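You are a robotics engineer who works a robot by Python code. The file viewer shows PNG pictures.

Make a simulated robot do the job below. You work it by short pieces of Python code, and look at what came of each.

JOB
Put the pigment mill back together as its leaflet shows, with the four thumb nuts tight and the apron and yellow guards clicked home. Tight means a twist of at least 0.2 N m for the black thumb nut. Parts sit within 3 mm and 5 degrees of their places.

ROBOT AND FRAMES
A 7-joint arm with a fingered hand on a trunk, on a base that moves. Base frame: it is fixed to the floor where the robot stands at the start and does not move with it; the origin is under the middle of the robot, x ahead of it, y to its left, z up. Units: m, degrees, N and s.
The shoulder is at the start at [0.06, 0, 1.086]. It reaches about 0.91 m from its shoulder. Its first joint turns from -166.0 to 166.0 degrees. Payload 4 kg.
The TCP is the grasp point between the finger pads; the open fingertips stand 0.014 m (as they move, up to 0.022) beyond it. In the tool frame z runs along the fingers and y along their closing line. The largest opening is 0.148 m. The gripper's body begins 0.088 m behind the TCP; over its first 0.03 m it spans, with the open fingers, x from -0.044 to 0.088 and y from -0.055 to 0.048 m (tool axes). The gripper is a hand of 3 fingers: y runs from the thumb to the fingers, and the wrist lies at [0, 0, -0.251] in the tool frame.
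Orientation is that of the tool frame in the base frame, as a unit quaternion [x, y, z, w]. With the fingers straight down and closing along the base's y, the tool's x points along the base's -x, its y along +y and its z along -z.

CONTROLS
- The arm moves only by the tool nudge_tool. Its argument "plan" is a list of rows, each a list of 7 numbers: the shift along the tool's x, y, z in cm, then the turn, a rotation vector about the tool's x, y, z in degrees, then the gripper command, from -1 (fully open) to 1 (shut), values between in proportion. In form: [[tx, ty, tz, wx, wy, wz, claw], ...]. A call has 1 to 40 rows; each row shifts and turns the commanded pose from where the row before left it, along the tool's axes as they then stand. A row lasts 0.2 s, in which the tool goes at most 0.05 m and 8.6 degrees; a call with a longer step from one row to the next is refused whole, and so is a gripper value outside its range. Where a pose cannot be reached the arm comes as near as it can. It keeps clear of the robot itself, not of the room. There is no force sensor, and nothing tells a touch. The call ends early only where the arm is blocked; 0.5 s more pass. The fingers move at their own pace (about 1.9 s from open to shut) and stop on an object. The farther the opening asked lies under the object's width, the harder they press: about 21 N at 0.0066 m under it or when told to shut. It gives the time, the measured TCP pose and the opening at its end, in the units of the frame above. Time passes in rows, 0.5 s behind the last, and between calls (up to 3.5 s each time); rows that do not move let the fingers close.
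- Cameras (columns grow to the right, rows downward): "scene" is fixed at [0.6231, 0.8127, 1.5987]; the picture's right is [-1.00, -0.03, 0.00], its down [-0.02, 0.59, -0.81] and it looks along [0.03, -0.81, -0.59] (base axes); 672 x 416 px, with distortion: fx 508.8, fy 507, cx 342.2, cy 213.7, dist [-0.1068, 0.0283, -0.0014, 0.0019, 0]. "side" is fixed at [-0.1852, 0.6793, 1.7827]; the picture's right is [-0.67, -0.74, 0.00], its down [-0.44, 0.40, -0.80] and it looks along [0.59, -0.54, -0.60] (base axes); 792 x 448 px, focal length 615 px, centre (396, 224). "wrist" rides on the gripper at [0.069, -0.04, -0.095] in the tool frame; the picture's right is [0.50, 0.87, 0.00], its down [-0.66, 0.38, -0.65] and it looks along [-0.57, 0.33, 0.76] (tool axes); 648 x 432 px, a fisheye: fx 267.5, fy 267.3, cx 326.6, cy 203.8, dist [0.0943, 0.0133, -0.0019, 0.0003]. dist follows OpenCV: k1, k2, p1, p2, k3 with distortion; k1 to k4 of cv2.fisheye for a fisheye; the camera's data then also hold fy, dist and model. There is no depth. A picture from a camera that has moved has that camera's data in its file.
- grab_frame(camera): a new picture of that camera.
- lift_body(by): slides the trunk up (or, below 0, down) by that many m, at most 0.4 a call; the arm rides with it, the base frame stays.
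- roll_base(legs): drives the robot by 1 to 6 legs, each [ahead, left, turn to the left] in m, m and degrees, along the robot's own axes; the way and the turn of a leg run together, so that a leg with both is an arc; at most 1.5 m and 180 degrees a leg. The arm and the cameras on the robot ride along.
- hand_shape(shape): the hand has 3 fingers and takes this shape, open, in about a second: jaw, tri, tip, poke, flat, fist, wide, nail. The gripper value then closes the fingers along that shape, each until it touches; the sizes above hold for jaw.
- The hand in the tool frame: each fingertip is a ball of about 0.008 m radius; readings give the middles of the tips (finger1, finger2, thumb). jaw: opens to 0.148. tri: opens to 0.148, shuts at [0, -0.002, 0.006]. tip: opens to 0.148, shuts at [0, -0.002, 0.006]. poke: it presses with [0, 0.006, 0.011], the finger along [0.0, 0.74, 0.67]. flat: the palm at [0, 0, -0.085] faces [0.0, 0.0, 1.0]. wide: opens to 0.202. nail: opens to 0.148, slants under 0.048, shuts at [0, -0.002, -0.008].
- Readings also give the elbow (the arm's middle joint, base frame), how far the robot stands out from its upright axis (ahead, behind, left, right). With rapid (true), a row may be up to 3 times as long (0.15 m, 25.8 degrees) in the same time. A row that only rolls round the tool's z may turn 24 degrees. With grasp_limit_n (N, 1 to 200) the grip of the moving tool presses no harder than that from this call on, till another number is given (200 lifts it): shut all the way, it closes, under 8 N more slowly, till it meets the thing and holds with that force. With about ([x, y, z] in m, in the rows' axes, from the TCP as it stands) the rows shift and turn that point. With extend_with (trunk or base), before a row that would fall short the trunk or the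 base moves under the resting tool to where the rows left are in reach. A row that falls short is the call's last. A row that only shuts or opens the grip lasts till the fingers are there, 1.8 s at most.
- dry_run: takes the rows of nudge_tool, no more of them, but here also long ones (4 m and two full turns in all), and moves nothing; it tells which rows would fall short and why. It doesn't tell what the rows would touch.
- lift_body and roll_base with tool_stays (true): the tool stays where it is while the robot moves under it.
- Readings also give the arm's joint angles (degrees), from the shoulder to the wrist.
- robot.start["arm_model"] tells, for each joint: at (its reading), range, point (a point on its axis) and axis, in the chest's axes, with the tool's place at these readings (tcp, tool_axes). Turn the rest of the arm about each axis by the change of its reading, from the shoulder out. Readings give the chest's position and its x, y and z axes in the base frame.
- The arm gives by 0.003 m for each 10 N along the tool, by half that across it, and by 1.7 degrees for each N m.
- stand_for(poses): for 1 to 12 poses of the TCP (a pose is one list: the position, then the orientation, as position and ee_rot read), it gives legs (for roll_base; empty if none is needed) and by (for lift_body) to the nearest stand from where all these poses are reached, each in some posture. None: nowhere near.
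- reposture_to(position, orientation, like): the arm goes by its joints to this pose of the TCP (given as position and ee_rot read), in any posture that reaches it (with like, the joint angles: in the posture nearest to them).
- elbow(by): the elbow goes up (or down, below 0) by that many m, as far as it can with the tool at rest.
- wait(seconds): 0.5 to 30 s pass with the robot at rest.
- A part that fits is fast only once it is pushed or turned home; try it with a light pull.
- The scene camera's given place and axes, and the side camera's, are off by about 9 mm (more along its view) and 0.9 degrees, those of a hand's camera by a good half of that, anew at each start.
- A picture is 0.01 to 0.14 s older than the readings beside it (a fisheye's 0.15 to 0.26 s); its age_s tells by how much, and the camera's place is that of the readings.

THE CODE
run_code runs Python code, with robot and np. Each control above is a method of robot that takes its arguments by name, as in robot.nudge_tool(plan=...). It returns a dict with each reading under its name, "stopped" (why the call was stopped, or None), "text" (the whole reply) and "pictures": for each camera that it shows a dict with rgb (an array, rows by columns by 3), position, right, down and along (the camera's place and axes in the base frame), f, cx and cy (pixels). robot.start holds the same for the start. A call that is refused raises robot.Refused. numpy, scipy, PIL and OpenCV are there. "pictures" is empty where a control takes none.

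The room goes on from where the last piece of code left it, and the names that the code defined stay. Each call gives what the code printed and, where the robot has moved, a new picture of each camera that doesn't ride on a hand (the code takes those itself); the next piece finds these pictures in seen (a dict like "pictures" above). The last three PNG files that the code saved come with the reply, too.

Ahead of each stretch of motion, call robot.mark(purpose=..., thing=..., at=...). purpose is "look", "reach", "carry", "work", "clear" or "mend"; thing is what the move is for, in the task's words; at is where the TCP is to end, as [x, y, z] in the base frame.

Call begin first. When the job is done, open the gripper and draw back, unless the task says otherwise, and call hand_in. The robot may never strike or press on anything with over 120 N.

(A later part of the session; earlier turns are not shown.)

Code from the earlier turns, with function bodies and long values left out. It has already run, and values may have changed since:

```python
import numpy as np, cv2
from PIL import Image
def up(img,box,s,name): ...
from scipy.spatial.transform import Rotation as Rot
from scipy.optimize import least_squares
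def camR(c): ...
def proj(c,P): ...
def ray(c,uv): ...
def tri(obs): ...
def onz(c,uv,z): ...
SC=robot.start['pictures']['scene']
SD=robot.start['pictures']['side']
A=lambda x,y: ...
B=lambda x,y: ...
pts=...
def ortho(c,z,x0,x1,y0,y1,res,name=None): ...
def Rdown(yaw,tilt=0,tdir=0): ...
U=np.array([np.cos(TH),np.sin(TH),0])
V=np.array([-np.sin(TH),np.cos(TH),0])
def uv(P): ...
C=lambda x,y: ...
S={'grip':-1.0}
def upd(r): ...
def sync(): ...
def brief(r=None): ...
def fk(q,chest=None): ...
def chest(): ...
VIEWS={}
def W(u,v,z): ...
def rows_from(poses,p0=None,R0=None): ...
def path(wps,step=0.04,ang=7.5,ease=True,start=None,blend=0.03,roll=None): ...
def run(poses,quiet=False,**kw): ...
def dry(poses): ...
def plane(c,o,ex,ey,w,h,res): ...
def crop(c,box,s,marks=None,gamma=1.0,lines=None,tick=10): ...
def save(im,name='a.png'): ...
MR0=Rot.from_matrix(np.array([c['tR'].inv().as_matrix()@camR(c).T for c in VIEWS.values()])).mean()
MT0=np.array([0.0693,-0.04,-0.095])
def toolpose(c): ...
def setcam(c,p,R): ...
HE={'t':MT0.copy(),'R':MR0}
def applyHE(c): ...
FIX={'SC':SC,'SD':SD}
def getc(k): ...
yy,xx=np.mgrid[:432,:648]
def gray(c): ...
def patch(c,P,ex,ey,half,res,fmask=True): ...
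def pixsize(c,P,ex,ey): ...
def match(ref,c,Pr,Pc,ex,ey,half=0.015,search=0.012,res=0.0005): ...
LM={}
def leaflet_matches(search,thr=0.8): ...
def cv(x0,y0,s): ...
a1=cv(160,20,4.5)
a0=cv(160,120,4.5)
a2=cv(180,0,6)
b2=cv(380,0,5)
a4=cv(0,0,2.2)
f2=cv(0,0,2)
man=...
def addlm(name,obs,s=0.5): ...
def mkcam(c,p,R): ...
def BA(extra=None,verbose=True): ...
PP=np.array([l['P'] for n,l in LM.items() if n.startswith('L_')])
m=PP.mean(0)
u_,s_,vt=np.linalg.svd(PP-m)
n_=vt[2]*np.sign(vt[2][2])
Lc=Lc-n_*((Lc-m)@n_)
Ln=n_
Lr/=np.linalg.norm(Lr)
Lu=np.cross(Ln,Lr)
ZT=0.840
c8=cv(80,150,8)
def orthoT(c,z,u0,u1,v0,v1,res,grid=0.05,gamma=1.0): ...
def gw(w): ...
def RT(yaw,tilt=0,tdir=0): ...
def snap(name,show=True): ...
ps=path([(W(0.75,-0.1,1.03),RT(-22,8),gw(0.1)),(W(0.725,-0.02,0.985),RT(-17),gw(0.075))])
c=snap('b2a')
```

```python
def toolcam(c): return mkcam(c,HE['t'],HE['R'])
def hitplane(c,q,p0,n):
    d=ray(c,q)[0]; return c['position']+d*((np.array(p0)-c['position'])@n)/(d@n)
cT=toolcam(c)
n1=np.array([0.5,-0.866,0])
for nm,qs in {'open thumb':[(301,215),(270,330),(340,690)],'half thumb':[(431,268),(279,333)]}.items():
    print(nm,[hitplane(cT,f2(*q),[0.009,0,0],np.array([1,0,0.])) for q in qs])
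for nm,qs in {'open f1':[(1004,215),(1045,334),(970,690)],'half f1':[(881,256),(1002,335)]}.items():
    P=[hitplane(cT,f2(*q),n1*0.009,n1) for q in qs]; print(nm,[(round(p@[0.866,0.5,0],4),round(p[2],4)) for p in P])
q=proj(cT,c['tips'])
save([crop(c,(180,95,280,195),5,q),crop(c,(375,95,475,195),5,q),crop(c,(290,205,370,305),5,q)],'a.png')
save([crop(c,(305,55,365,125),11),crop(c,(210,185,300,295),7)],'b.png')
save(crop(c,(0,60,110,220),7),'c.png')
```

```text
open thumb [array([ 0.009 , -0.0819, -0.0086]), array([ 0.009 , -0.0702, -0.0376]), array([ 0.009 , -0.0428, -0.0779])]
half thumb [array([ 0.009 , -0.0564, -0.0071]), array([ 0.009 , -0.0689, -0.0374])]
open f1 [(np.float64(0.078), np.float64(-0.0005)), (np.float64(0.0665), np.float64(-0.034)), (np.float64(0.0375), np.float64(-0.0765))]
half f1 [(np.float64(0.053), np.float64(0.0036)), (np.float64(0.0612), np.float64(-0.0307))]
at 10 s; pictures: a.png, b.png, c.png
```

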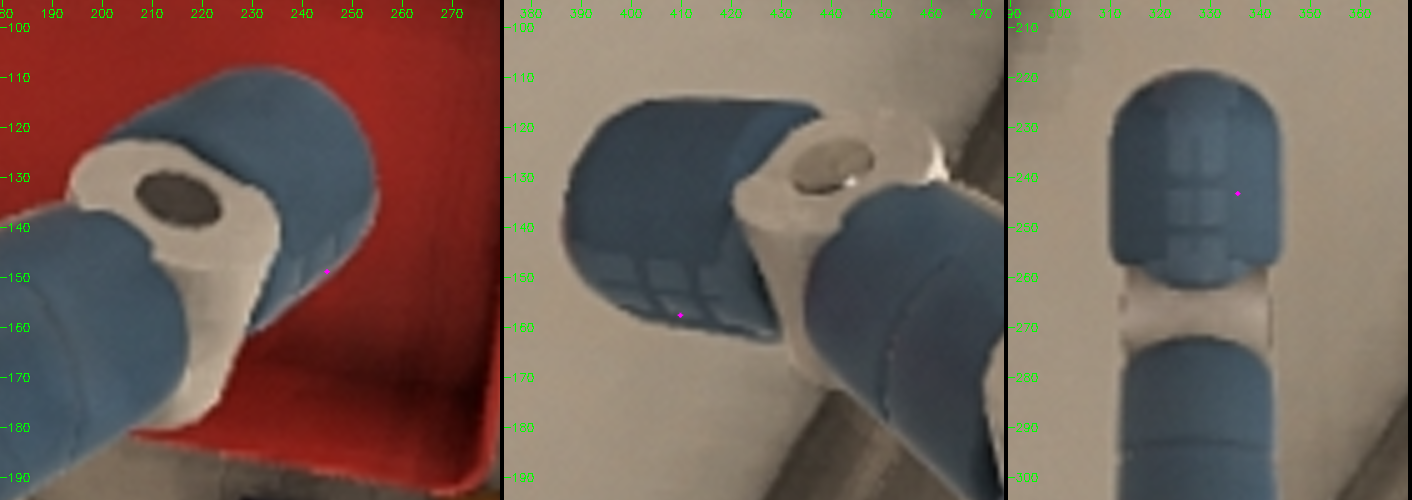

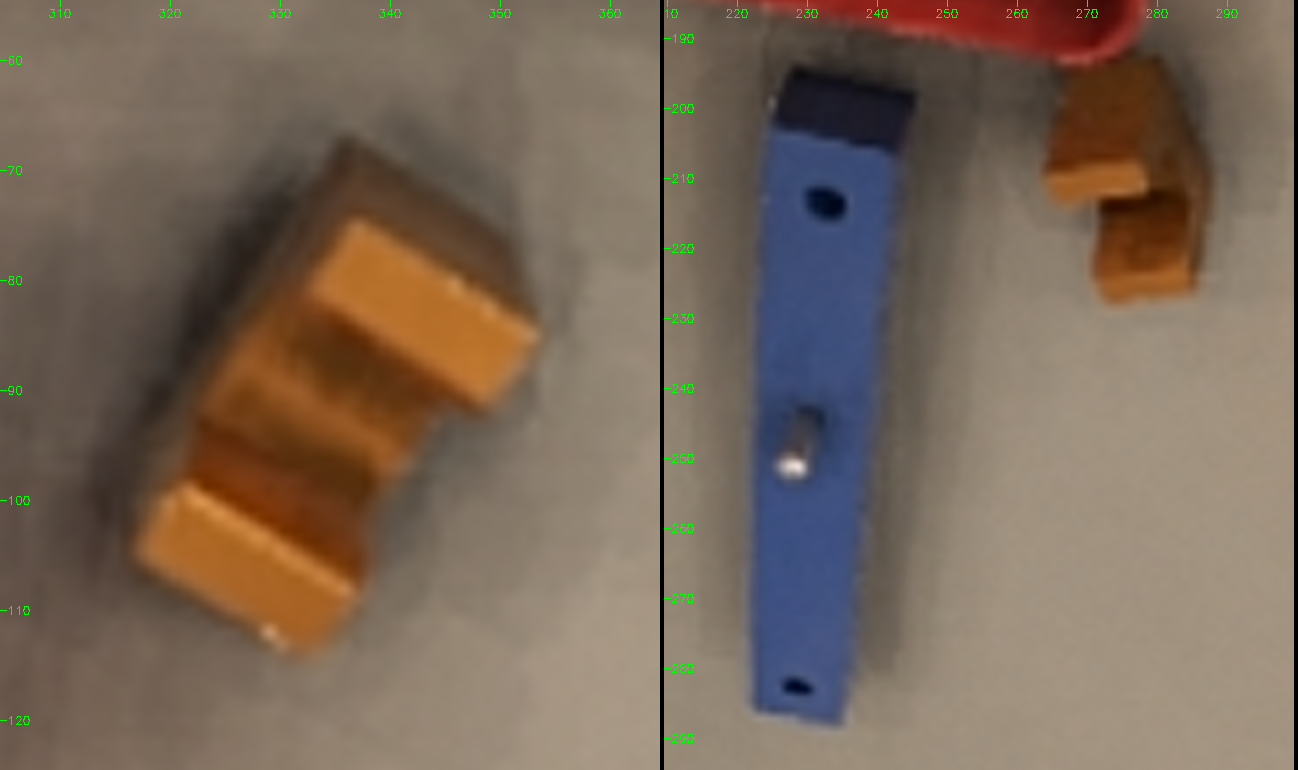

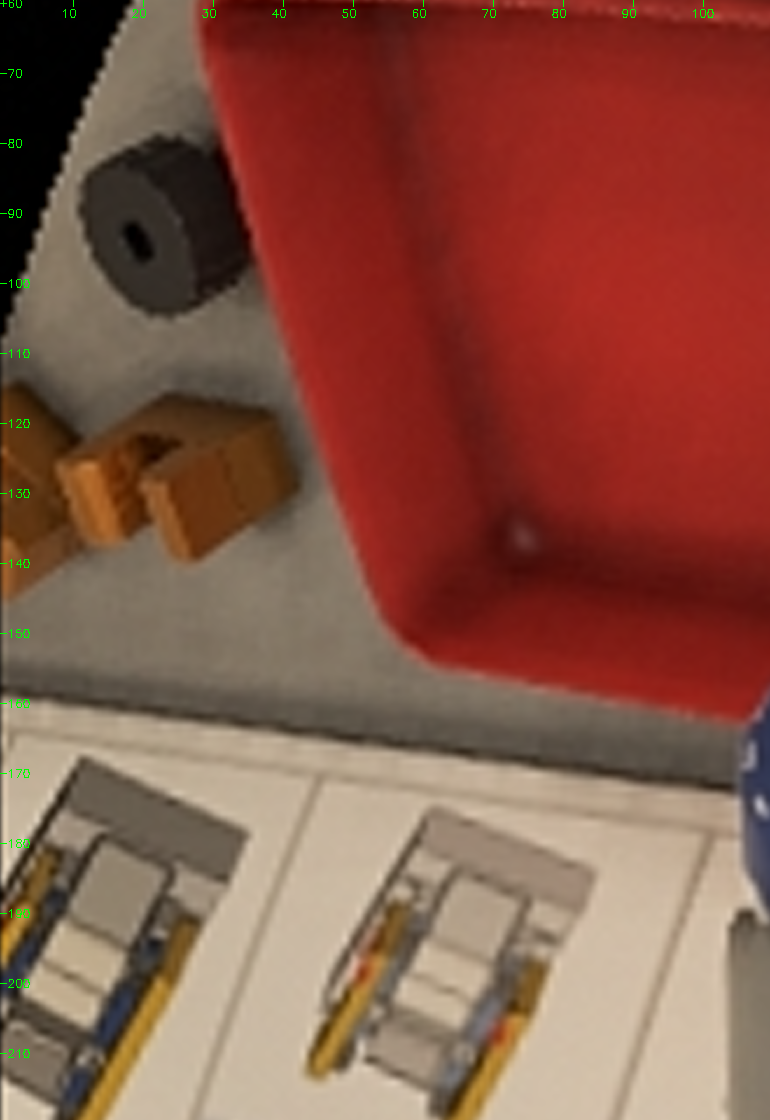

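```python
k1=cv(305,55,11);k2=lambda x,y:cv(210,185,7)(x-664,y);k3=cv(0,60,7)
addlm('barL_hN',{'b2a':k2(826,203)});addlm('barL_hF',{'b2a':k2(796,686)});addlm('barL_pin',{'b2a':k2(792,467)});addlm('nut2',{'b2a':k3(137,242)})
for n,l in LM.items():
    if n.startswith('L_'):
        rk='w4' if 'w4' in l['obs'] else 'w3'
        if rk not in l['obs']: continue
        Pr=hitplane(VIEWS[rk],l['obs'][rk],Lc,Ln); m_=match(VIEWS[rk],c,Pr,Pr,Lr,-Lu,0.018,0.012)
        if m_ and m_[1]>0.85: l['obs']['b2a']=m_[0]
o1=cv(120,65,6);o2=lambda x,y:cv(458,65,6)(x-484,y);o3=lambda x,y:cv(288,245,6)(x-968,y)
h1=cv(180,95,5);h2=lambda x,y:cv(375,95,5)(x-504,y);h3=lambda x,y:cv(290,205,5)(x-1008,y)
FD=np.array([[0.866,0.5,0],[-0.866,0.5,0],[0,-1,0]])
print([np.round(v['tips'],4).tolist() for k,v in VIEWS.items()])
CAPS=[(2,0.0818,0.006,0,[o1(*q) for q in [(215,82),(255,75),(300,86),(345,115),(375,155),(388,205)]]),
(0,0.0823,0.006,0,[o2(*q) for q in [(560,205),(573,155),(603,113),(648,86),(693,76),(735,82)]]),
(1,0.0823,0.006,0,[o3(*q) for q in [(1118,170),(1128,138),(1160,108),(1205,94),(1250,108),(1282,138),(1292,170)]]),
(2,0.0447,0.0058,42,[h1(*q) for q in [(262,67),(300,73),(335,93),(362,130),(376,180),(372,225)]]),
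(0,0.0372,0.0055,58,[h2(*q) for q in [(640,105),(600,130),(572,175),(563,220),(575,265),(605,298)]]),
(1,0.0372,0.0055,58,[h3(*q) for q in [(1112,135),(1125,105),(1155,80),(1197,70),(1240,82),(1268,108),(1280,140)]])]
def capres(t,R,rho,sh):
    cc=mkcam(c,t,R); o=[]
    for i,r_,z,a,qs in CAPS:
        ax=-np.sin(np.radians(a))*FD[i]+np.array([0,0,np.cos(np.radians(a))])
        P=FD[i]*r_+[0,0,z]+sh*ax-t; d=ray(cc,qs); o.append(np.linalg.norm(np.cross(d,P),axis=1)-rho)
    return np.concatenate(o)
so=least_squares(lambda x:capres(x[:3],HE['R'],x[3],x[4]),np.r_[HE['t'],0.009,0],x_scale=0.001)
print('caps only',(so.x[:3]-MT0)*1000,so.x[3:]*1000,np.round(so.fun*1000,2),np.sqrt(np.diag(np.linalg.inv(so.jac.T@so.jac)))*so.fun.std()*1000)
BA()
```

```text
[[[0.0712, 0.0408, 0.0059], [-0.0719, 0.0413, 0.0063], [0.0002, -0.0815, 0.0057]], [[0.0712, 0.0408, 0.0059], [-0.0719, 0.0413, 0.0063], [0.0002, -0.0815, 0.0057]], [[0.0712, 0.0408, 0.0059], [-0.0719, 0.0413, 0.0063], [0.0002, -0.0815, 0.0057]], [[0.0712, 0.0408, 0.0059], [-0.0719, 0.0413, 0.0063], [0.0002, -0.0815, 0.0057]], [[0.0712, 0.0408, 0.0059], [-0.0719, 0.0413, 0.0063], [0.0002, -0.0815, 0.0057]], [[0.0322, 0.0182, 0.0053], [-0.0318, 0.0197, 0.0054], [-0.0002, -0.0447, 0.0058]]]
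caps only [-4.9498  3.405  -9.0419] [10.4117 -6.4187] [-0.15  0.05 -0.11 -0.27 -0.42 -0.68  0.27  0.68  0.94  0.87  0.75  0.4  -0.62 -0.14  0.08  0.58  0.51  0.59  0.24 -0.35 -0.09  0.08  0.03  0.22  0.54 -0.15
 -0.04 -0.03  0.23  0.22 -0.16 -0.66 -0.7  -0.88 -0.83 -0.59 -0.28 -0.16] [0.2539 0.166  0.5336 0.224  0.4318]
HE dt mm [-5.6081 -1.0977 -0.1891] +- [1.2819 2.0761 1.5355] dr [ 0.2244 -0.39   -0.2347] +- [0.0873 0.0897 0.0643]
w0 35 med 0.13 d [ 0.5 -0.4  0.2] [-0.04 -0.04 -0.09] []
w1 51 med 0.11 d [-0.3 -0.   0.1] [ 0.   -0.06 -0.01] [('L_1_2', np.float64(1.7))]
w2 42 med 0.10 d [-0.9  0.2  0.1] [-0.03  0.04  0.15] []
w3 35 med 0.07 d [-0.3  0.3 -0.3] [ 0.07  0.08 -0.02] []
w4 37 med 0.13 d [ 0.5 -0.4  0.4] [ 0.04 -0.07 -0.05] []
b2a 13 med 0.15 d [ 0.5  0.3 -0.5] [0.02 0.04 0.07] []
SC 41 med 0.30 d [-7.  19.5 -2.7] [-0.94 -0.47  0.41] [('L_0_3', np.float64(3.6)), ('L_7_2', np.float64(1.7))]
SD 61 med 0.14 d [ -5.9   6.2 -11.5] [-0.34  0.18  0.13] []
at 10 s; pictures: none, as the robot has not moved
```

```python
_x=so.x.copy(); _Rr=np.array([0.866,-0.5,0])
def _f(y): return capres(_x[:3]+y[0]*_Rr+np.array([0,0,y[1]]),HE['R'],_x[3]+y[2],_x[4]+y[3])
_J=np.stack([(_f(np.eye(4)[i]*1e-5)-_f(np.zeros(4)))/1e-5 for i in range(4)],1); _Pn=np.eye(len(_J))-_J@np.linalg.pinv(_J)
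_lat=np.array([0.5,0.866,0])
def extra(t,R,P):
    tt=_x[:3]+_lat*((t-_x[:3])@_lat)
    return _Pn@capres(tt,R,_x[3],_x[4])/0.001
BA(extra,False)
def box_edges(lo,hi,which='all'):
    lo,hi=np.array(lo,float),np.array(hi,float); E=[]
    for a in range(3):
        b,d=[i for i in range(3) if i!=a]
        for sb in (0,1):
            for sd in (0,1):
                p=np.zeros(3); p[b]=(lo,hi)[sb][b]; p[d]=(lo,hi)[sd][d]; q=p.copy(); p[a]=lo[a]; q[a]=hi[a]; E.append((p,q))
    return E
def rect(x0,x1,y0,y1,z): 
    P=[np.array(p,float) for p in [(x0,y0,z),(x1,y0,z),(x1,y1,z),(x0,y1,z)]]; return [(P[i],P[(i+1)%4]) for i in range(4)]
def circle(cen,r,ax=2,n=16):
    a=np.arange(n+1)*2*np.pi/n; P=np.zeros((n+1,3)); P[:,(ax+1)%3]=r*np.cos(a); P[:,(ax+2)%3]=r*np.sin(a); P+=cen
    return [(P[i],P[i+1]) for i in range(n)]
def occluded(P,o,boxes,eps=0.0003):
    D=o-P; occ=np.zeros(len(P),bool)
    for b in boxes:
        if len(b)==2:
            lo,hi=np.array(b[0])+eps,np.array(b[1])-eps
            with np.errstate(divide='ignore',invalid='ignore'):
                t0=(lo-P)/D; t1=(hi-P)/D
            a=np.minimum(t0,t1).max(1); e=np.maximum(t0,t1).min(1); occ|=(e>np.maximum(a,0))&(a<1)
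        else:
            cen,r,ax,h0,h1=b; i=[(ax+1)%3,(ax+2)%3]; p=(P-cen)[:,i]; d=D[:,i]; A_=(d*d).sum(1); B_=(p*d).sum(1); C_=(p*p).sum(1)-(r-eps)**2; disc=B_*B_-A_*C_
            s=np.sqrt(np.maximum(disc,0)); ta,tb=(-B_-s)/A_,(-B_+s)/A_; z0=(h0+eps-(P-cen)[:,ax])/D[:,ax]; z1=(h1-eps-(P-cen)[:,ax])/D[:,ax]
            a=np.maximum(ta,np.minimum(z0,z1)); e=np.minimum(tb,np.maximum(z0,z1)); occ|=(disc>0)&(e>np.maximum(a,0))&(a<1)
    return occ
def cyl_sil(cen,r,ax,h0,h1,o):
    i=[(ax+1)%3,(ax+2)%3]; d=(o-cen)[i]; n=np.linalg.norm(d); a0=np.arctan2(d[1],d[0]); da=np.arccos(min(r/n,1)); E=[]
    for a in (a0-da,a0+da):
        p=np.array(cen,float); p[i[0]]+=r*np.cos(a); p[i[1]]+=r*np.sin(a); q=p.copy(); p[ax]+=h0; q[ax]+=h1; E.append((p,q))
    return E
def handmask(c):
    if c.get('model')!='fisheye': return np.ones(c['rgb'].shape[:2],bool)
    if 'hm' in c: return c['hm']
    m=np.ones((432,648),np.uint8); m[np.hypot(xx-326.6,yy-203.8)>328]=0
    cv2.fillPoly(m,[np.array([(100,432),(120,370),(220,355),(327,338),(435,355),(535,370),(555,432)])],0)
    cT=toolcam(c); tips=np.array(c['tips'])
    for i in range(3):
        for P,r_ in fingerpts(i,tips[i]):
            d=P-cT['position']; n=np.linalg.norm(d); d/=n; e1=np.cross(d,[0,1,0.1]); e1/=np.linalg.norm(e1); e2=np.cross(d,e1); a=np.arange(12)*np.pi/6
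            q=proj(cT,P+r_*(np.outer(np.cos(a),e1)+np.outer(np.sin(a),e2))); cv2.fillPoly(m,[q.round().astype(np.int32)],0)
    c['hm']=m>0; return c['hm']
def fingerpts(i,tip):
    rt=tip@FD[i]; f=np.clip((0.082-rt)/0.045,0,1.7); zz=np.array([0,0,1.])
    dip=FD[i]*(rt+min(f,1)*0.014+max(f-1,0)*0.004)+zz*(tip[2]-0.015+0.006*min(f,1.3)); pip=FD[i]*(0.068-0.004*f-0.012*max(f-1,0))+zz*(-0.036+0.002*f+0.004*max(f-1,0)); mcp=FD[i]*0.04+zz*-0.08
    o=[]
    for a,b,r_ in [(tip,dip,0.0105),(dip,pip,0.011),(pip,mcp,0.0125)]:
        for t in np.linspace(0,1,8): o.append((a+(b-a)*t,r_))
    return o
def edgefit(model,x0,cams,sig,rad=(5,3,2,2),show=None,sp=1.5,thr=5,prior=None,zoom=6,pad=12):
    """model(x,o_world)->list of (edges(local), boxes(local), p, R). sig: prior sigmas (0=fixed)"""
    x0=np.array(x0,float); sig=np.array(sig,float); free=np.where(sig>0)[0]; x=x0.copy(); pr=x0 if prior is None else np.array(prior)
    def world(x,c):
        out=[]
        for E,Bx,p,R in model(x,c):
            E=np.array(E); out.append((E,Bx,p,R))
        return out
    for rd in rad:
        D=[]
        for c in cams:
            img=c.setdefault('fl',cv2.GaussianBlur(c['rgb'].astype(np.float32),(0,0),0.5)); hm=handmask(c); H,Wd=hm.shape; Dc=[]
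            for E,Bx,p,R in world(x,c):
                q0=proj(c,R.apply(E[:,0])+p); q1=proj(c,R.apply(E[:,1])+p); ln=np.linalg.norm(q1-q0,axis=1); ei=[];tt=[]
                for k,l in enumerate(ln):
                    n=int(min(max(l/sp-1,1),60)); mg=min(1.5/max(l,1e-3),0.5); ei+=[k]*n; tt+=list(mg+(1-2*mg)*(np.arange(n)+.5)/n)
                ei=np.array(ei);tt=np.array(tt)[:,None]; Pl=E[ei,0]*(1-tt)+E[ei,1]*tt; dl=E[ei,1]-E[ei,0]; dl/=np.linalg.norm(dl,axis=1)[:,None]
                ok=~occluded(Pl,R.inv().apply(c['position']-p),Bx)
                q=proj(c,R.apply(Pl)+p); tg=proj(c,R.apply(Pl+dl*1e-4)+p)-q; tg/=np.linalg.norm(tg,axis=1)[:,None]+1e-12; nr=np.stack([-tg[:,1],tg[:,0]],1)
                ok&=(q[:,0]>4)&(q[:,0]<Wd-5)&(q[:,1]>4)&(q[:,1]<H-5); ok&=hm[np.clip(q[:,1].round().astype(int),0,H-1),np.clip(q[:,0].round().astype(int),0,Wd-1)]
                s=np.arange(-rd-1,rd+1.01,0.25); prof=0
                for o_ in (-0.7,0,0.7):
                    G=(q[:,None]+o_*tg[:,None]+s[None,:,None]*nr[:,None]).astype(np.float32); prof=prof+cv2.remap(img,G[...,0],G[...,1],cv2.INTER_CUBIC)/3
                g=np.linalg.norm(prof[:,4:]-prof[:,:-4],axis=2); s2=s[2:-2]
                pk=np.zeros_like(g); pk[:,1:-1]=g[:,1:-1]*((g[:,1:-1]>=g[:,:-2])&(g[:,1:-1]>g[:,2:])); sc=np.sqrt(pk)*np.exp(-0.5*(s2/(0.7*rd))**2); j=np.clip(sc.argmax(1),1,len(s2)-2); ar=np.arange(len(j))
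                ok&=pk[ar,j]>thr; den=g[ar,j-1]-2*g[ar,j]+g[ar,j+1]; off=s2[j]+0.25*np.clip(0.5*(g[ar,j-1]-g[ar,j+1])/np.where(den<-1e-6,den,-1e-6),-1,1)
                wt=np.minimum(pk[ar,j]/20,1)
                Dc.append((ei[ok],tt[ok],(q+off[:,None]*nr)[ok],nr[ok],wt[ok]))
            D.append(Dc)
        def res(y):
            xx_=x.copy(); xx_[free]=y*sig[free]; o=[]
            for c,Dc in zip(cams,D):
                for (E,Bx,p,R),(ei,tt,q,nr,wt) in zip(world(xx_,c),Dc):
                    if len(ei)==0: continue
                    e=((proj(c,R.apply(E[ei,0]*(1-tt)+E[ei,1]*tt)+p)-q)*nr).sum(1)/0.4
                    o.append(np.sqrt(wt)*np.sign(e)*np.sqrt(np.log1p(e*e))*0.6)
            o.append((xx_-pr)[free]/sig[free]); return np.concatenate(o)
        so=least_squares(res,x[free]/sig[free],max_nfev=12,diff_step=None); x[free]=so.x*sig[free]
    sd=np.zeros(len(x)); sd[free]=np.sqrt(np.diag(np.linalg.pinv(so.jac.T@so.jac)))*sig[free]
    edgefit.q=(len(so.fun)-len(free),float(np.median(np.abs(so.fun[:-len(free)]))/0.6*0.4))
    if show: save([drawmodel(model,x,c,zoom,pad) for c in (cams if show is True else [cams[i] for i in show])],'fit.png')
    return x,sd
def drawmodel(model,x,c,zoom=6,pad=12,box=None,maxpx=520):
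    Q=[]
    for E,Bx,p,R in model(x,c):
        E=np.array(E); o=R.inv().apply(c['position']-p)
        for a,b in E:
            n=max(2,int(np.linalg.norm(proj(c,R.apply(a)+p)-proj(c,R.apply(b)+p))/1.2)); Pl=np.linspace(a,b,min(n,150)); Pl=Pl[~occluded(Pl,o,Bx)]
            if len(Pl): Q.append(proj(c,R.apply(Pl)+p))
    Q=np.vstack(Q); H,Wd=c['rgb'].shape[:2]
    if box is None: box=(max(Q[:,0].min()-pad,0),max(Q[:,1].min()-pad,0),min(Q[:,0].max()+pad,Wd),min(Q[:,1].max()+pad,H))
    box=[int(round(b)) for b in box]; s=min(zoom,maxpx/max(box[2]-box[0],box[3]-box[1])); im=crop(c,box,s,tick=20)
    for q in Q:
        X,Y=int(round((q[0]-box[0]+.5)*s-.5)),int(round((q[1]-box[1]+.5)*s-.5))
        if 0<=X<im.shape[1]-1 and 0<=Y<im.shape[0]-1: im[Y:Y+2,X:X+2]=(0,255,255)
    return im
BD=[0.029,0.015,0.027,0.007]
def blockgeom(L,T,H,pw):
    l,t=L/2,T/2; E=rect(-l,-l+pw,-t,t,H)+rect(l-pw,l,-t,t,H)+rect(-l,l,-t,t,0)
    for sx in (-1,1):
        for sy in (-1,1):
            E.append((np.array([sx*l,sy*t,0]),np.array([sx*l,sy*t,H]))); E.append((np.array([sx*(l-pw),sy*t,H-0.006]),np.array([sx*(l-pw),sy*t,H])))
    return E,[((-l,-t,0),(-l+pw,t,H)),((l-pw,-t,0),(l,t,H)),((-l,-t,0),(l,t,H-0.013))]
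def Rz(a): return Rot.from_euler('z',a+15.6,degrees=True)
def m_blocks(x,c):
    E,Bx=blockgeom(*x[:4]); return [(E,Bx,W(x[5+3*i],x[6+3*i],x[4]),Rz(x[7+3*i])) for i in c['bl']]
c=VIEWS['b2a']
print(uv(onz(c,[k1(358,216),k1(543,333),k1(308,655),k1(135,542)],0.866)))
print(uv(onz(c,[k2(1043,173),k2(1143,160),k2(1197,290),k2(1105,303)],0.866)))
print(uv(onz(VIEWS['w4'],[a4(1195,28),a4(1200,102)],0.866)))
print(uv(onz(VIEWS['w2'],[a2(950,985),a2(1087,955),a2(500,965),a2(630,1008)],0.866)))
```

```text
HE dt mm [-4.0832  2.5579 -1.8943] +- [0.9608 0.7212 1.3057] dr [ 0.1822 -0.4023 -0.1993] +- [0.085  0.0875 0.0606]
[[ 0.7002 -0.0179  0.866 ]
 [ 0.7052 -0.0028  0.866 ]
 [ 0.734  -0.0132  0.866 ]
 [ 0.7281 -0.0281  0.866 ]]
[[ 0.8574 -0.0606  0.866 ]
 [ 0.8507 -0.0453  0.866 ]
 [ 0.8776 -0.0333  0.866 ]
 [ 0.8847 -0.0481  0.866 ]]
[[ 0.8425 -0.069   0.866 ]
 [ 0.8758 -0.0398  0.866 ]]
[[ 0.8195 -0.3916  0.866 ]
 [ 0.805  -0.3621  0.866 ]
 [ 0.832  -0.4974  0.866 ]
 [ 0.8398 -0.4657  0.866 ]]
at 10 s; pictures: none, as the robot has not moved
```

```python
VIEWS['b2a']['bl']=[0,1,2]; VIEWS['w2']['bl']=[0,2,3]; VIEWS['w4']['bl']=[1]
x0=[0.03,0.016,0.026,0.007,0.840, 0.717,-0.0155,-20, 0.8676,-0.047,25, 0.812,-0.377,88, 0.836,-0.481,95]
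sg=[.002,.002,.003,.002,.003]+[.005,.005,8]*4
cams=[VIEWS[k] for k in ['b2a','w2','w4']]
x,sd=edgefit(m_blocks,x0,cams,sg,rad=(5,4,3,2,1.5,1.5)); print(x,sd,edgefit.q)
ims=[]
for c in cams:
    bl=c['bl']
    for i in bl:
        c['bl']=[i]; ims.append(drawmodel(m_blocks,x,c,7,8,maxpx=300))
    c['bl']=bl
save(ims[:4],'a.png'); save(ims[4:],'b.png'); XB=x
```

```text
[  0.0302   0.0161   0.0263   0.0068   0.8413   0.7166  -0.0156 -18.7046   0.8664  -0.0464  26.2566   0.8105  -0.3774  89.183    0.8329  -0.4823  97.3015] [0.0002 0.0002 0.0003 0.0001 0.0003 0.0001 0.0001 0.531  0.0001 0.0002 0.6072 0.0002 0.0002 1.0696 0.0003 0.0002 1.4124] (539, 0.200424454138687)
at 10 s; pictures: a.png, b.png
```

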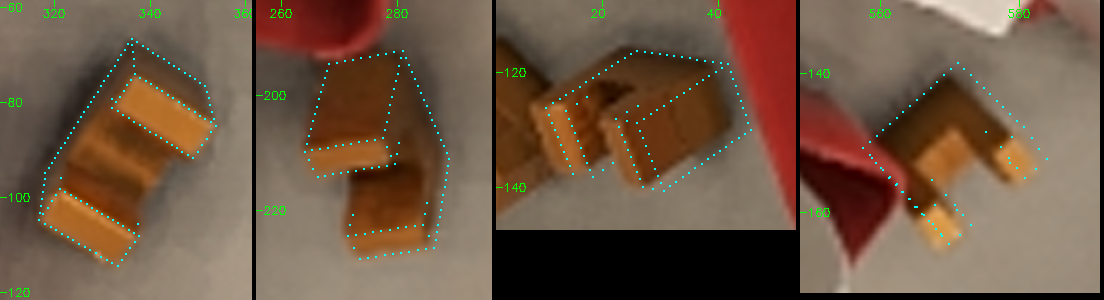

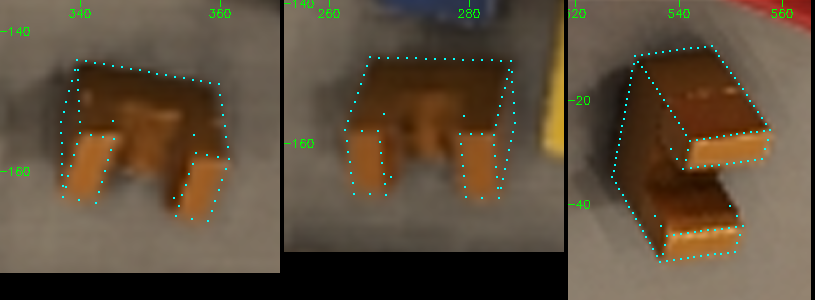

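```python
addlm('B2n',{'b2a':k1(425,312),'w2':b2(997,766)},0.3); addlm('B2f',{'b2a':k1(247,570),'w2':b2(944,812)},0.3)
addlm('B3r',{'w2':a2(972,957),'b2a':k3(95,502)},0.3); addlm('B3l',{'w2':a2(1066,975),'b2a':k3(170,520)},0.3)
BA(extra)
for n in ['B2n','B2f','B3r','B3l','nut2','barL_hN','barL_hF','barL_pin']: print(n,uv(LM[n]['P']),[np.round(proj(getc(k),LM[n]['P'])[0]-q,1) for k,q in LM[n]['obs'].items()])
x,sd=edgefit(m_blocks,XB,cams,sg,rad=(4,3,2,1.5,1.5)); print(x,edgefit.q); XB=x
```

```text
HE dt mm [-3.6073  2.0678 -3.147 ] +- [0.9495 0.7077 1.2668] dr [ 0.1528 -0.3109 -0.2311] +- [0.0846 0.0843 0.0598]
w0 35 med 0.15 d [ 0.3 -0.5  0.2] [-0.05 -0.06 -0.08] []
w1 51 med 0.10 d [0.  0.2 0.2] [ 0.01 -0.08  0.02] [('L_1_2', np.float64(1.7))]
w2 46 med 0.09 d [-1.4 -0.2  0. ] [-0.05  0.07  0.23] []
w3 35 med 0.07 d [-0.2  0.4 -0.4] [ 0.06  0.08 -0.02] []
w4 37 med 0.11 d [ 0.4 -0.4  0.5] [ 0.04 -0.08 -0.06] []
b2a 17 med 0.15 d [ 0.9  0.3 -0.5] [ 0.03  0.04 -0.02] []
SC 41 med 0.30 d [-9.8 21.4  1. ] [-0.86 -0.42  0.45] [('L_0_3', np.float64(3.6)), ('L_7_2', np.float64(1.7))]
SD 61 med 0.14 d [-8.3  7.3 -7.8] [-0.26  0.21  0.17] []
B2n [ 0.7055 -0.0117  0.8674] [array([-0.1,  0.3]), array([ 0.3, -0.8])]
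B2f [ 0.7275 -0.0196  0.8682] [array([-0. ,  0.2]), array([ 0.1, -0.3])]
B3r [ 0.8072 -0.3885  0.8694] [array([-0.,  0.]), array([ 0., -0.])]
B3l [ 0.8074 -0.3663  0.8707] [array([-0. ,  0.1]), array([ 0. , -0.1])]
nut2 [ 0.7574 -0.3517  0.8686] [array([-0.3,  0.3]), array([-0. ,  0.2]), array([0.2, 0.6]), array([0. , 0.4]), array([-0.3, -0.1])]
barL_hN [ 0.8794 -0.0981  0.8598] [array([ 0.2, -0. ]), array([ 0. , -0.1]), array([-0.1, -0.1]), array([-0.2,  0. ]), array([ 0. , -0.1])]
barL_hF [ 1.0407 -0.109   0.859 ] [array([0. , 0.3]), array([ 0.2, -0.4]), array([0., 0.])]
barL_pin [ 0.9365 -0.1022  0.873 ] [array([ 0.1, -0. ]), array([-0.1, -0.2]), array([-0.5,  0.1]), array([-0.2, -0.2])]
[  0.0302   0.0162   0.0266   0.0068   0.8416   0.7162  -0.0157 -18.756    0.8658  -0.0472  23.9668   0.8093  -0.3773  89.1058   0.8317  -0.4821  97.5602] (542, 0.21621168182798525)
at 10 s; pictures: none, as the robot has not moved
```

```python
r=robot.grab_frame(camera='wrist'); c2=r['pictures']['wrist']; c=VIEWS['b2a']
print(c2['position'],c['raw'][0],c2['along'],c['raw'][1].as_matrix()[:,2],r.keys())
g1=gray(c); g2=gray(c2)
for bx in [(300,50,370,130),(200,185,300,295),(20,170,100,330),(380,100,460,180),(190,100,270,180)]:
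    a=g1[bx[1]:bx[3],bx[0]:bx[2]]; b=g2[bx[1]:bx[3],bx[0]:bx[2]]
    M=np.eye(2,3,dtype=np.float32); cc,M=cv2.findTransformECC(a,b,M,cv2.MOTION_TRANSLATION); print(bx,M[:,2],cc,np.std(a-b))
p,R,_=fk(c['q'],c['chest']); print(p-c['P'],(Rot.from_matrix(R)*c['Rt'].inv()).as_rotvec(degrees=True))
for k,v in VIEWS.items():
    if 'cp' in v: print(k,(v['P']-v['cp'])*1000,(v['Rt']*v['cR'].inv()).as_rotvec(degrees=True))
```

```text
[0.6305 0.1383 1.0793] [0.6305 0.1383 1.0793] [ 0.5764  0.31   -0.7561] [ 0.5764  0.31   -0.7561] dict_keys(['stopped', 'text', 'taken', 'pictures'])
(300, 50, 370, 130) [-0.0055 -0.0093] 0.9998853147014635 1.7327759
(200, 185, 300, 295) [-0.0052  0.0003] 0.9999295447734053 2.003994
(20, 170, 100, 330) [-0.0008 -0.0055] 0.9999221573120258 2.099224
(380, 100, 460, 180) [-0.0023 -0.0094] 0.9999475326482349 2.291503
(190, 100, 270, 180) [0.0115 0.0071] 0.9999232316828977 2.017122
[-0.0004 -0.0004 -0.    ] [-0.0824 -0.0397  0.0041]
w1 [ 0.0819  0.2415 -0.2082] [-0.0106 -0.0159  0.044 ]
w2 [-2.7697  0.8707 -1.501 ] [-0.1462  0.4366  0.2565]
w3 [-2.9557  0.1808 -1.5422] [-0.0046  0.443  -0.0979]
w4 [-1.0769  0.1282 -1.7566] [-0.0878  0.1289 -0.1789]
b2a [-1.5418  0.2364 -0.9556] [-0.248  -0.1681  0.0048]
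at 10 s; pictures: none, as the robot has not moved
```

```python
def m_tray(x,c):
    a,b,h=x[3]/2,x[4]/2,x[5]; k=0.015
    E=[(np.array([s*a,-b+k,h]),np.array([s*a,b-k,h])) for s in(-1,1)]+[(np.array([-a+k,s*b,h]),np.array([a-k,s*b,h])) for s in(-1,1)]
    return [(E,[],W(x[0],x[1],0.8415),Rz(x[2]))]
print(uv(tri([(SC,A(590,803)),(SD,B(280,828)),(VIEWS['b2a'],f2(548,385))])[0]),uv(tri([(SC,A(555,522)),(SD,B(553,612)),(VIEWS['w2'],f2(790,358))])[0]),uv(tri([(SC,A(783,770)),(SD,B(432,897)),(VIEWS['b2a'],f2(590,165))])[0]))
save(orthoT(VIEWS['b2a'],0.868,0.62,0.86,-0.16,0.14,0.0004,0.02),'a.png')
MD=dict(u=0.563,v=-0.240,yaw=0.6)
def millgeom(x):
    zb,zc,hw,u0,u1,cv_,cw,c0,c1,pit,pl,pw,su,zs=x
    E=rect(u0,u1,-hw,hw,zb); Bx=[((u0,-hw,0.8415),(u1,hw,zb))]
    for s in(-1,1):
        lo,hi=(c0,s*cv_-cw/2,zb),(c1,s*cv_+cw/2,zc); E+=rect(c0,c1,lo[1],hi[1],zc); Bx.append((lo,hi))
        for i in(-1,0,1): E+=rect(i*pit-pl/2,i*pit+pl/2,s*cv_-pw/2,s*cv_+pw/2,zc)
    return E,Bx
def m_mill(x,c):
    E,Bx=millgeom(x[3:]); p=W(x[0],x[1],0); R=Rz(x[2]); o=R.inv().apply(c['position']-p)
    for a in(-1,1):
        for b in(-1,1):
            cen=np.array([a*x[15],b*x[8],0]); E+=cyl_sil(cen,0.003,2,x[4]+0.002,x[16]-0.002,o); Bx.append((cen,0.003,2,x[4],x[16]))
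    return [(E,Bx,p,R)]
for n in ['sFR','sFL','sNL','pR3c','pR3d','pL3a','pL3b','pL3c','pL3d','apR','apL','gsRN','gsRF','gsLN']: print(n,uv(LM[n]['P']))
```

```text
[ 0.8222 -0.0525  0.8744] [ 0.8193 -0.3081  0.8768] [ 0.712  -0.0517  0.874 ]
sFR [ 0.6406 -0.3147  0.9902]
sFL [ 0.6421 -0.1636  0.9906]
sNL [ 0.4819 -0.161   0.9899]
pR3c [ 0.6209 -0.3072  0.9516]
pR3d [ 0.6209 -0.3237  0.9505]
pL3a [ 0.592  -0.1692  0.9467]
pL3b [ 0.5917 -0.156   0.9492]
pL3c [ 0.6224 -0.1593  0.9509]
pL3d [ 0.6222 -0.1722  0.9489]
apR [ 0.4386 -0.2972  0.9152]
apL [ 0.4395 -0.1794  0.9153]
gsRN [ 0.4694 -0.3563  0.9159]
gsRF [ 0.6514 -0.3587  0.9165]
gsLN [ 0.4717 -0.1205  0.9148]
at 10 s; pictures: a.png
```

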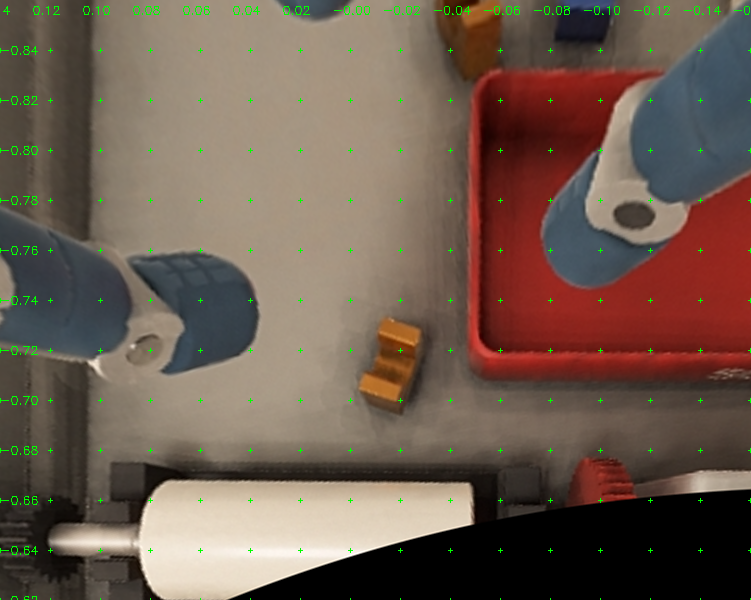

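```python
xm0=[0.5617,-0.2385,0.6, 0.9145,0.9505,0.122,-0.132,0.100,0.076,0.028,-0.095,0.095,0.044,0.031,0.017,0.08,0.9905]
sgm=[.003,.003,1, .003,.003,.004,.006,.006,.002,.002,.004,.004,.002,.001,.001,.002,.002]
cm=[VIEWS['w1'],VIEWS['w2'],SD,SC]
xm,sd=edgefit(m_mill,xm0,cm,sgm,rad=(3,3,2,2,1.5)); print(xm,sd,edgefit.q)
save([drawmodel(m_mill,xm,VIEWS['w1'],4,8,maxpx=700),drawmodel(m_mill,xm,VIEWS['w2'],4,8,box=(380,0,648,150),maxpx=800)],'a.png')
for q in [b2(570,125),b2(512,278)]:
    print(uv(hitplane(VIEWS['w2'],q,W(0.6,-0.3145+0.0085,0),V)))
c=VIEWS['w2']; P=W(XB[14],XB[15],XB[4]); R=Rz(XB[16])
im1=plane(c,P+R.apply([0.02,0.008,0.032]),R.apply([-1,0,0]),np.array([0,0,-1.]),0.04,0.036,0.0001)
c=VIEWS['b2a']; P=W(XB[5],XB[6],XB[4]); R=Rz(XB[7])
im2=plane(c,P+R.apply([-0.02,-0.008,0.032]),R.apply([1,0,0]),np.array([0,0,-1.]),0.04,0.036,0.0001)
im3=plane(c,P+R.apply([-0.02,0.018,0.0265]),R.apply([1,0,0]),R.apply([0,-1,0]),0.04,0.036,0.0001)
c=VIEWS['w4']; P=W(XB[8],XB[9],XB[4]); R=Rz(XB[10])
im4=plane(c,P+R.apply([-0.02,-0.008,0.032]),R.apply([1,0,0]),np.array([0,0,-1.]),0.04,0.036,0.0001)
save([(255*(i/255.)**0.6).astype(np.uint8) for i in (im1,im3,im4)],'b.png')
```

```text
[ 0.5614 -0.239  -0.6142  0.911   0.9495  0.1248 -0.1319  0.1054  0.0752  0.0282 -0.0955  0.0953  0.0452  0.031   0.0172  0.0802  0.9905] [0.0001 0.     0.029  0.0002 0.0001 0.0001 0.0001 0.0002 0.     0.0001 0.0003 0.0001 0.0001 0.0002 0.0001 0.0001 0.002 ] (2144, 0.16439572090896104)
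[ 0.5944 -0.306   0.9399]
[ 0.6214 -0.306   0.9425]
at 10 s; pictures: a.png, b.png
```

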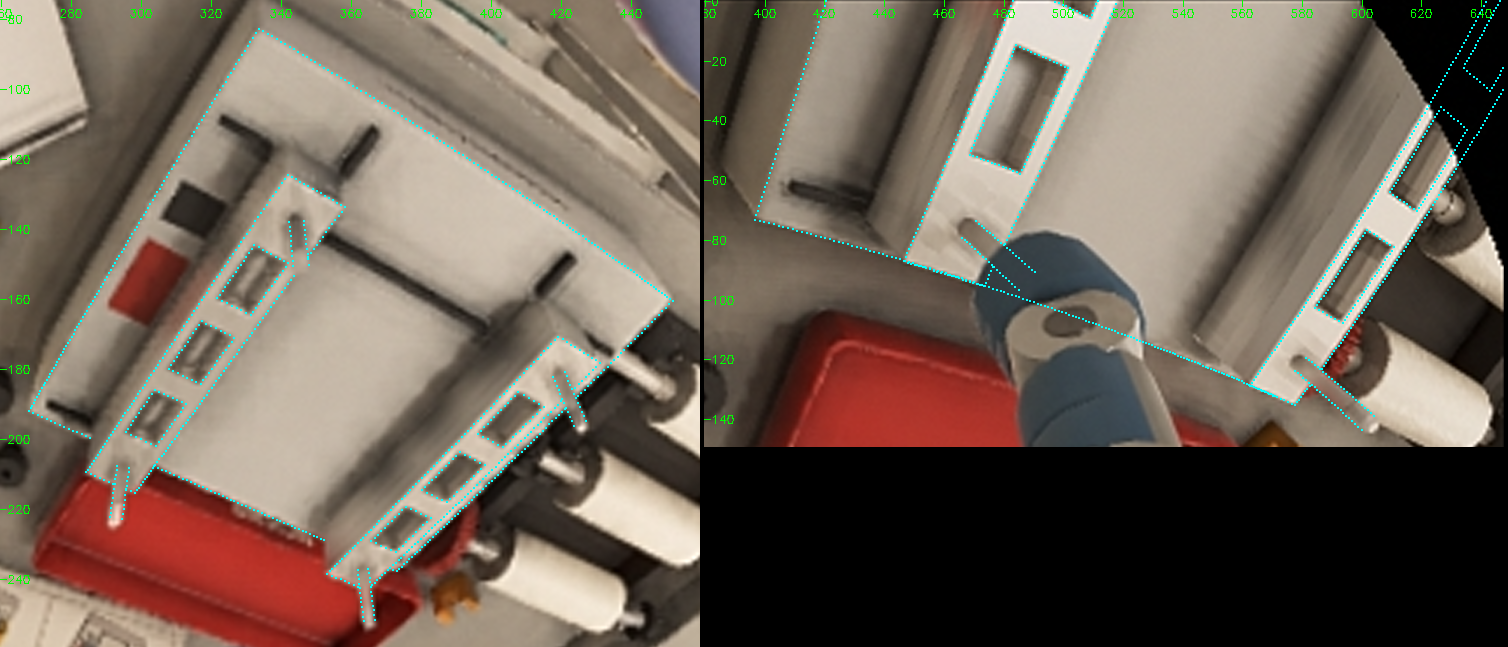

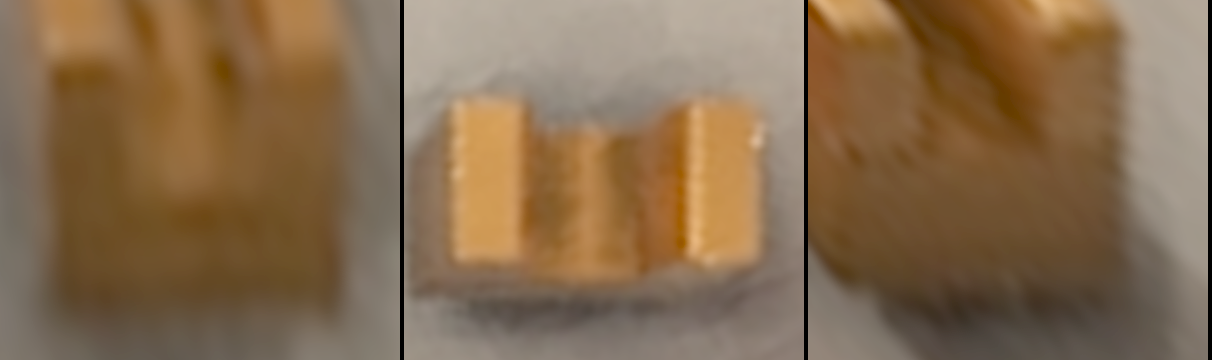

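```python
XM=xm.copy(); ZT=0.8415
def resync():
    c=S.get('last'); 
def goto(wps,**kw):
    rk={k:kw.pop(k) for k in list(kw) if k in('grasp_limit_n','extend_with','rapid','quiet')}
    return run(path(wps,**kw),**rk)
def hold(g,n=1,**kw): return run([(S['cp'],S['cR'],g)]*n,**kw)
def est(c): return c['P'],c['Rt']
c=VIEWS['b2a']; S['cp'],S['cR']=c['P'].copy(),c['Rt']      # continue from the estimated pose
Rg=RT(-26); pb=W(XB[5],XB[6],0)+Rg.apply([0,0.002,0])
goto([(pb+[0,0,0.90],Rg,gw(0.046))],step=0.025)
c=snap('b2b'); print(c['tips'],(c['P']-c['cp'])*1000)
def m_block(x,c):
    E,Bx=blockgeom(0.030,0.016,0.0263,0.0068); return [(E,Bx,W(x[0],x[1],x[2]),Rz(x[3]))]
x,sd=edgefit(m_block,[XB[5],XB[6],ZT,XB[7]],[c],[.003,.003,.003,3],rad=(6,4,3,2,1.5),show=True); print(x,sd,edgefit.q)
```

```text
t 11.3 stop None p [0.6946 0.1804 0.8998] err mm [ 0.2  0.9 -0.2] deg [0.15 0.33 0.19] w 0.0473 q [-33.0, 50.2, -26.0, 73.2, 22.7, 61.8, -59.5] trunk [-0.521, 0.069]
[[ 0.027   0.0151  0.0052]
 [-0.025   0.0149  0.0051]
 [-0.0002 -0.0298  0.0053]] [-0.2202  1.116   0.2101]
[  0.7158  -0.0163   0.8435 -18.7517] [0.0002 0.0001 0.0005 0.2954] (177, 0.18108430615666604)
at 11 s; pictures: scene, side, w.png, fit.png
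```

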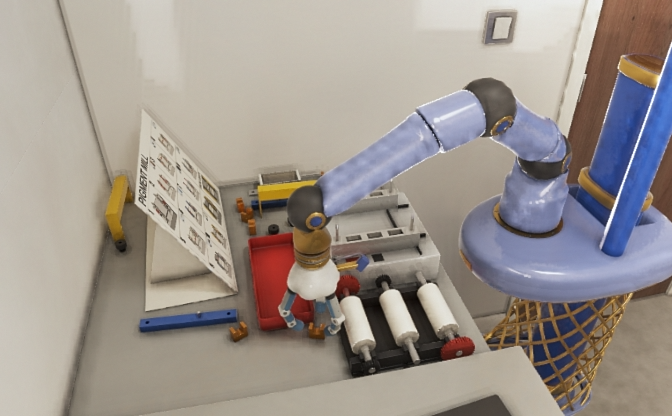

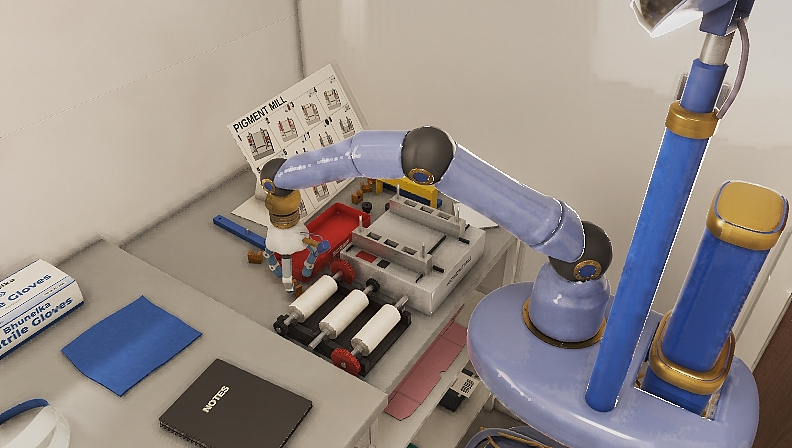

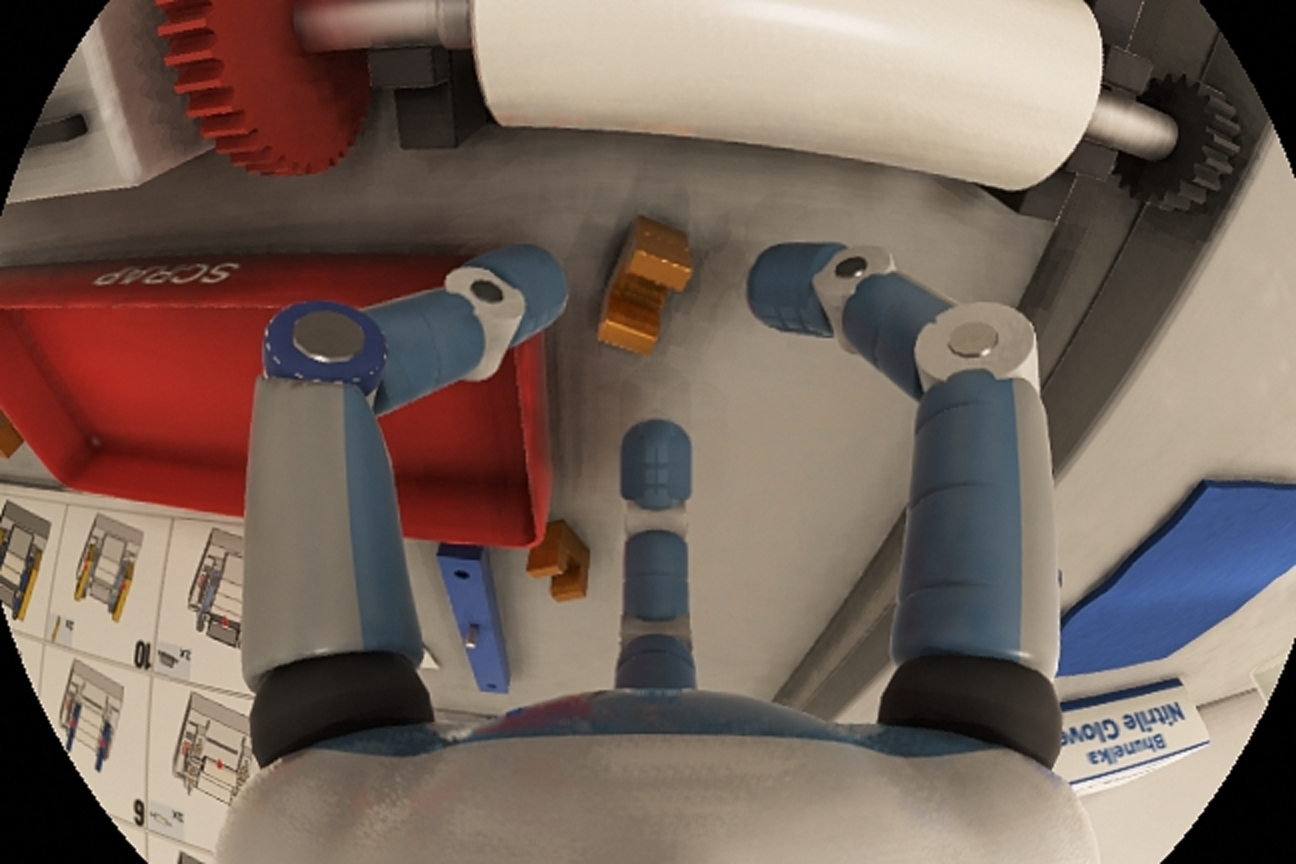

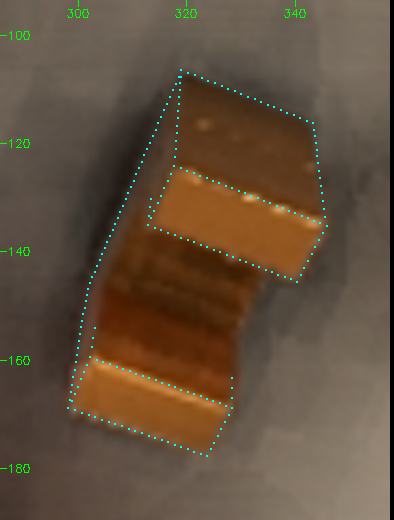

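```python
def fixcmd(c,a=0.6):
    # blend the believed command toward the measured pose (free air only)
    S['cp']=S['cp']+a*(c['P']-S['cp']); S['cR']=Rot.from_rotvec(a*(c['Rt']*S['cR'].inv()).as_rotvec())*S['cR']
fixcmd(c)
Rg=RT(-21); pg=W(0.716,-0.016,0.868)+Rg.apply([0,0.006,0])
goto([(pg,Rg,gw(0.037))],step=0.014,quiet=True)
hold(1,1,grasp_limit_n=10)
c=snap('b2c'); print(c['tips'],(c['P']-c['cp'])*1000)
```

```text
t 14.1 stop None p [0.6944 0.184  0.8672] err mm [-0.1  0.9 -0.8] deg [-0.12 -0.11 -0.1 ] w 0.0206 q [-32.3, 52.9, -23.8, 73.8, 22.3, 57.7, -63.8] trunk [-0.521, 0.069]
[[ 0.0104  0.008   0.0028]
 [-0.0129  0.0096  0.0047]
 [-0.0004 -0.0182  0.0068]] [-0.2004  0.8582 -0.2423]
at 14 s; pictures: scene, side, w.png
```

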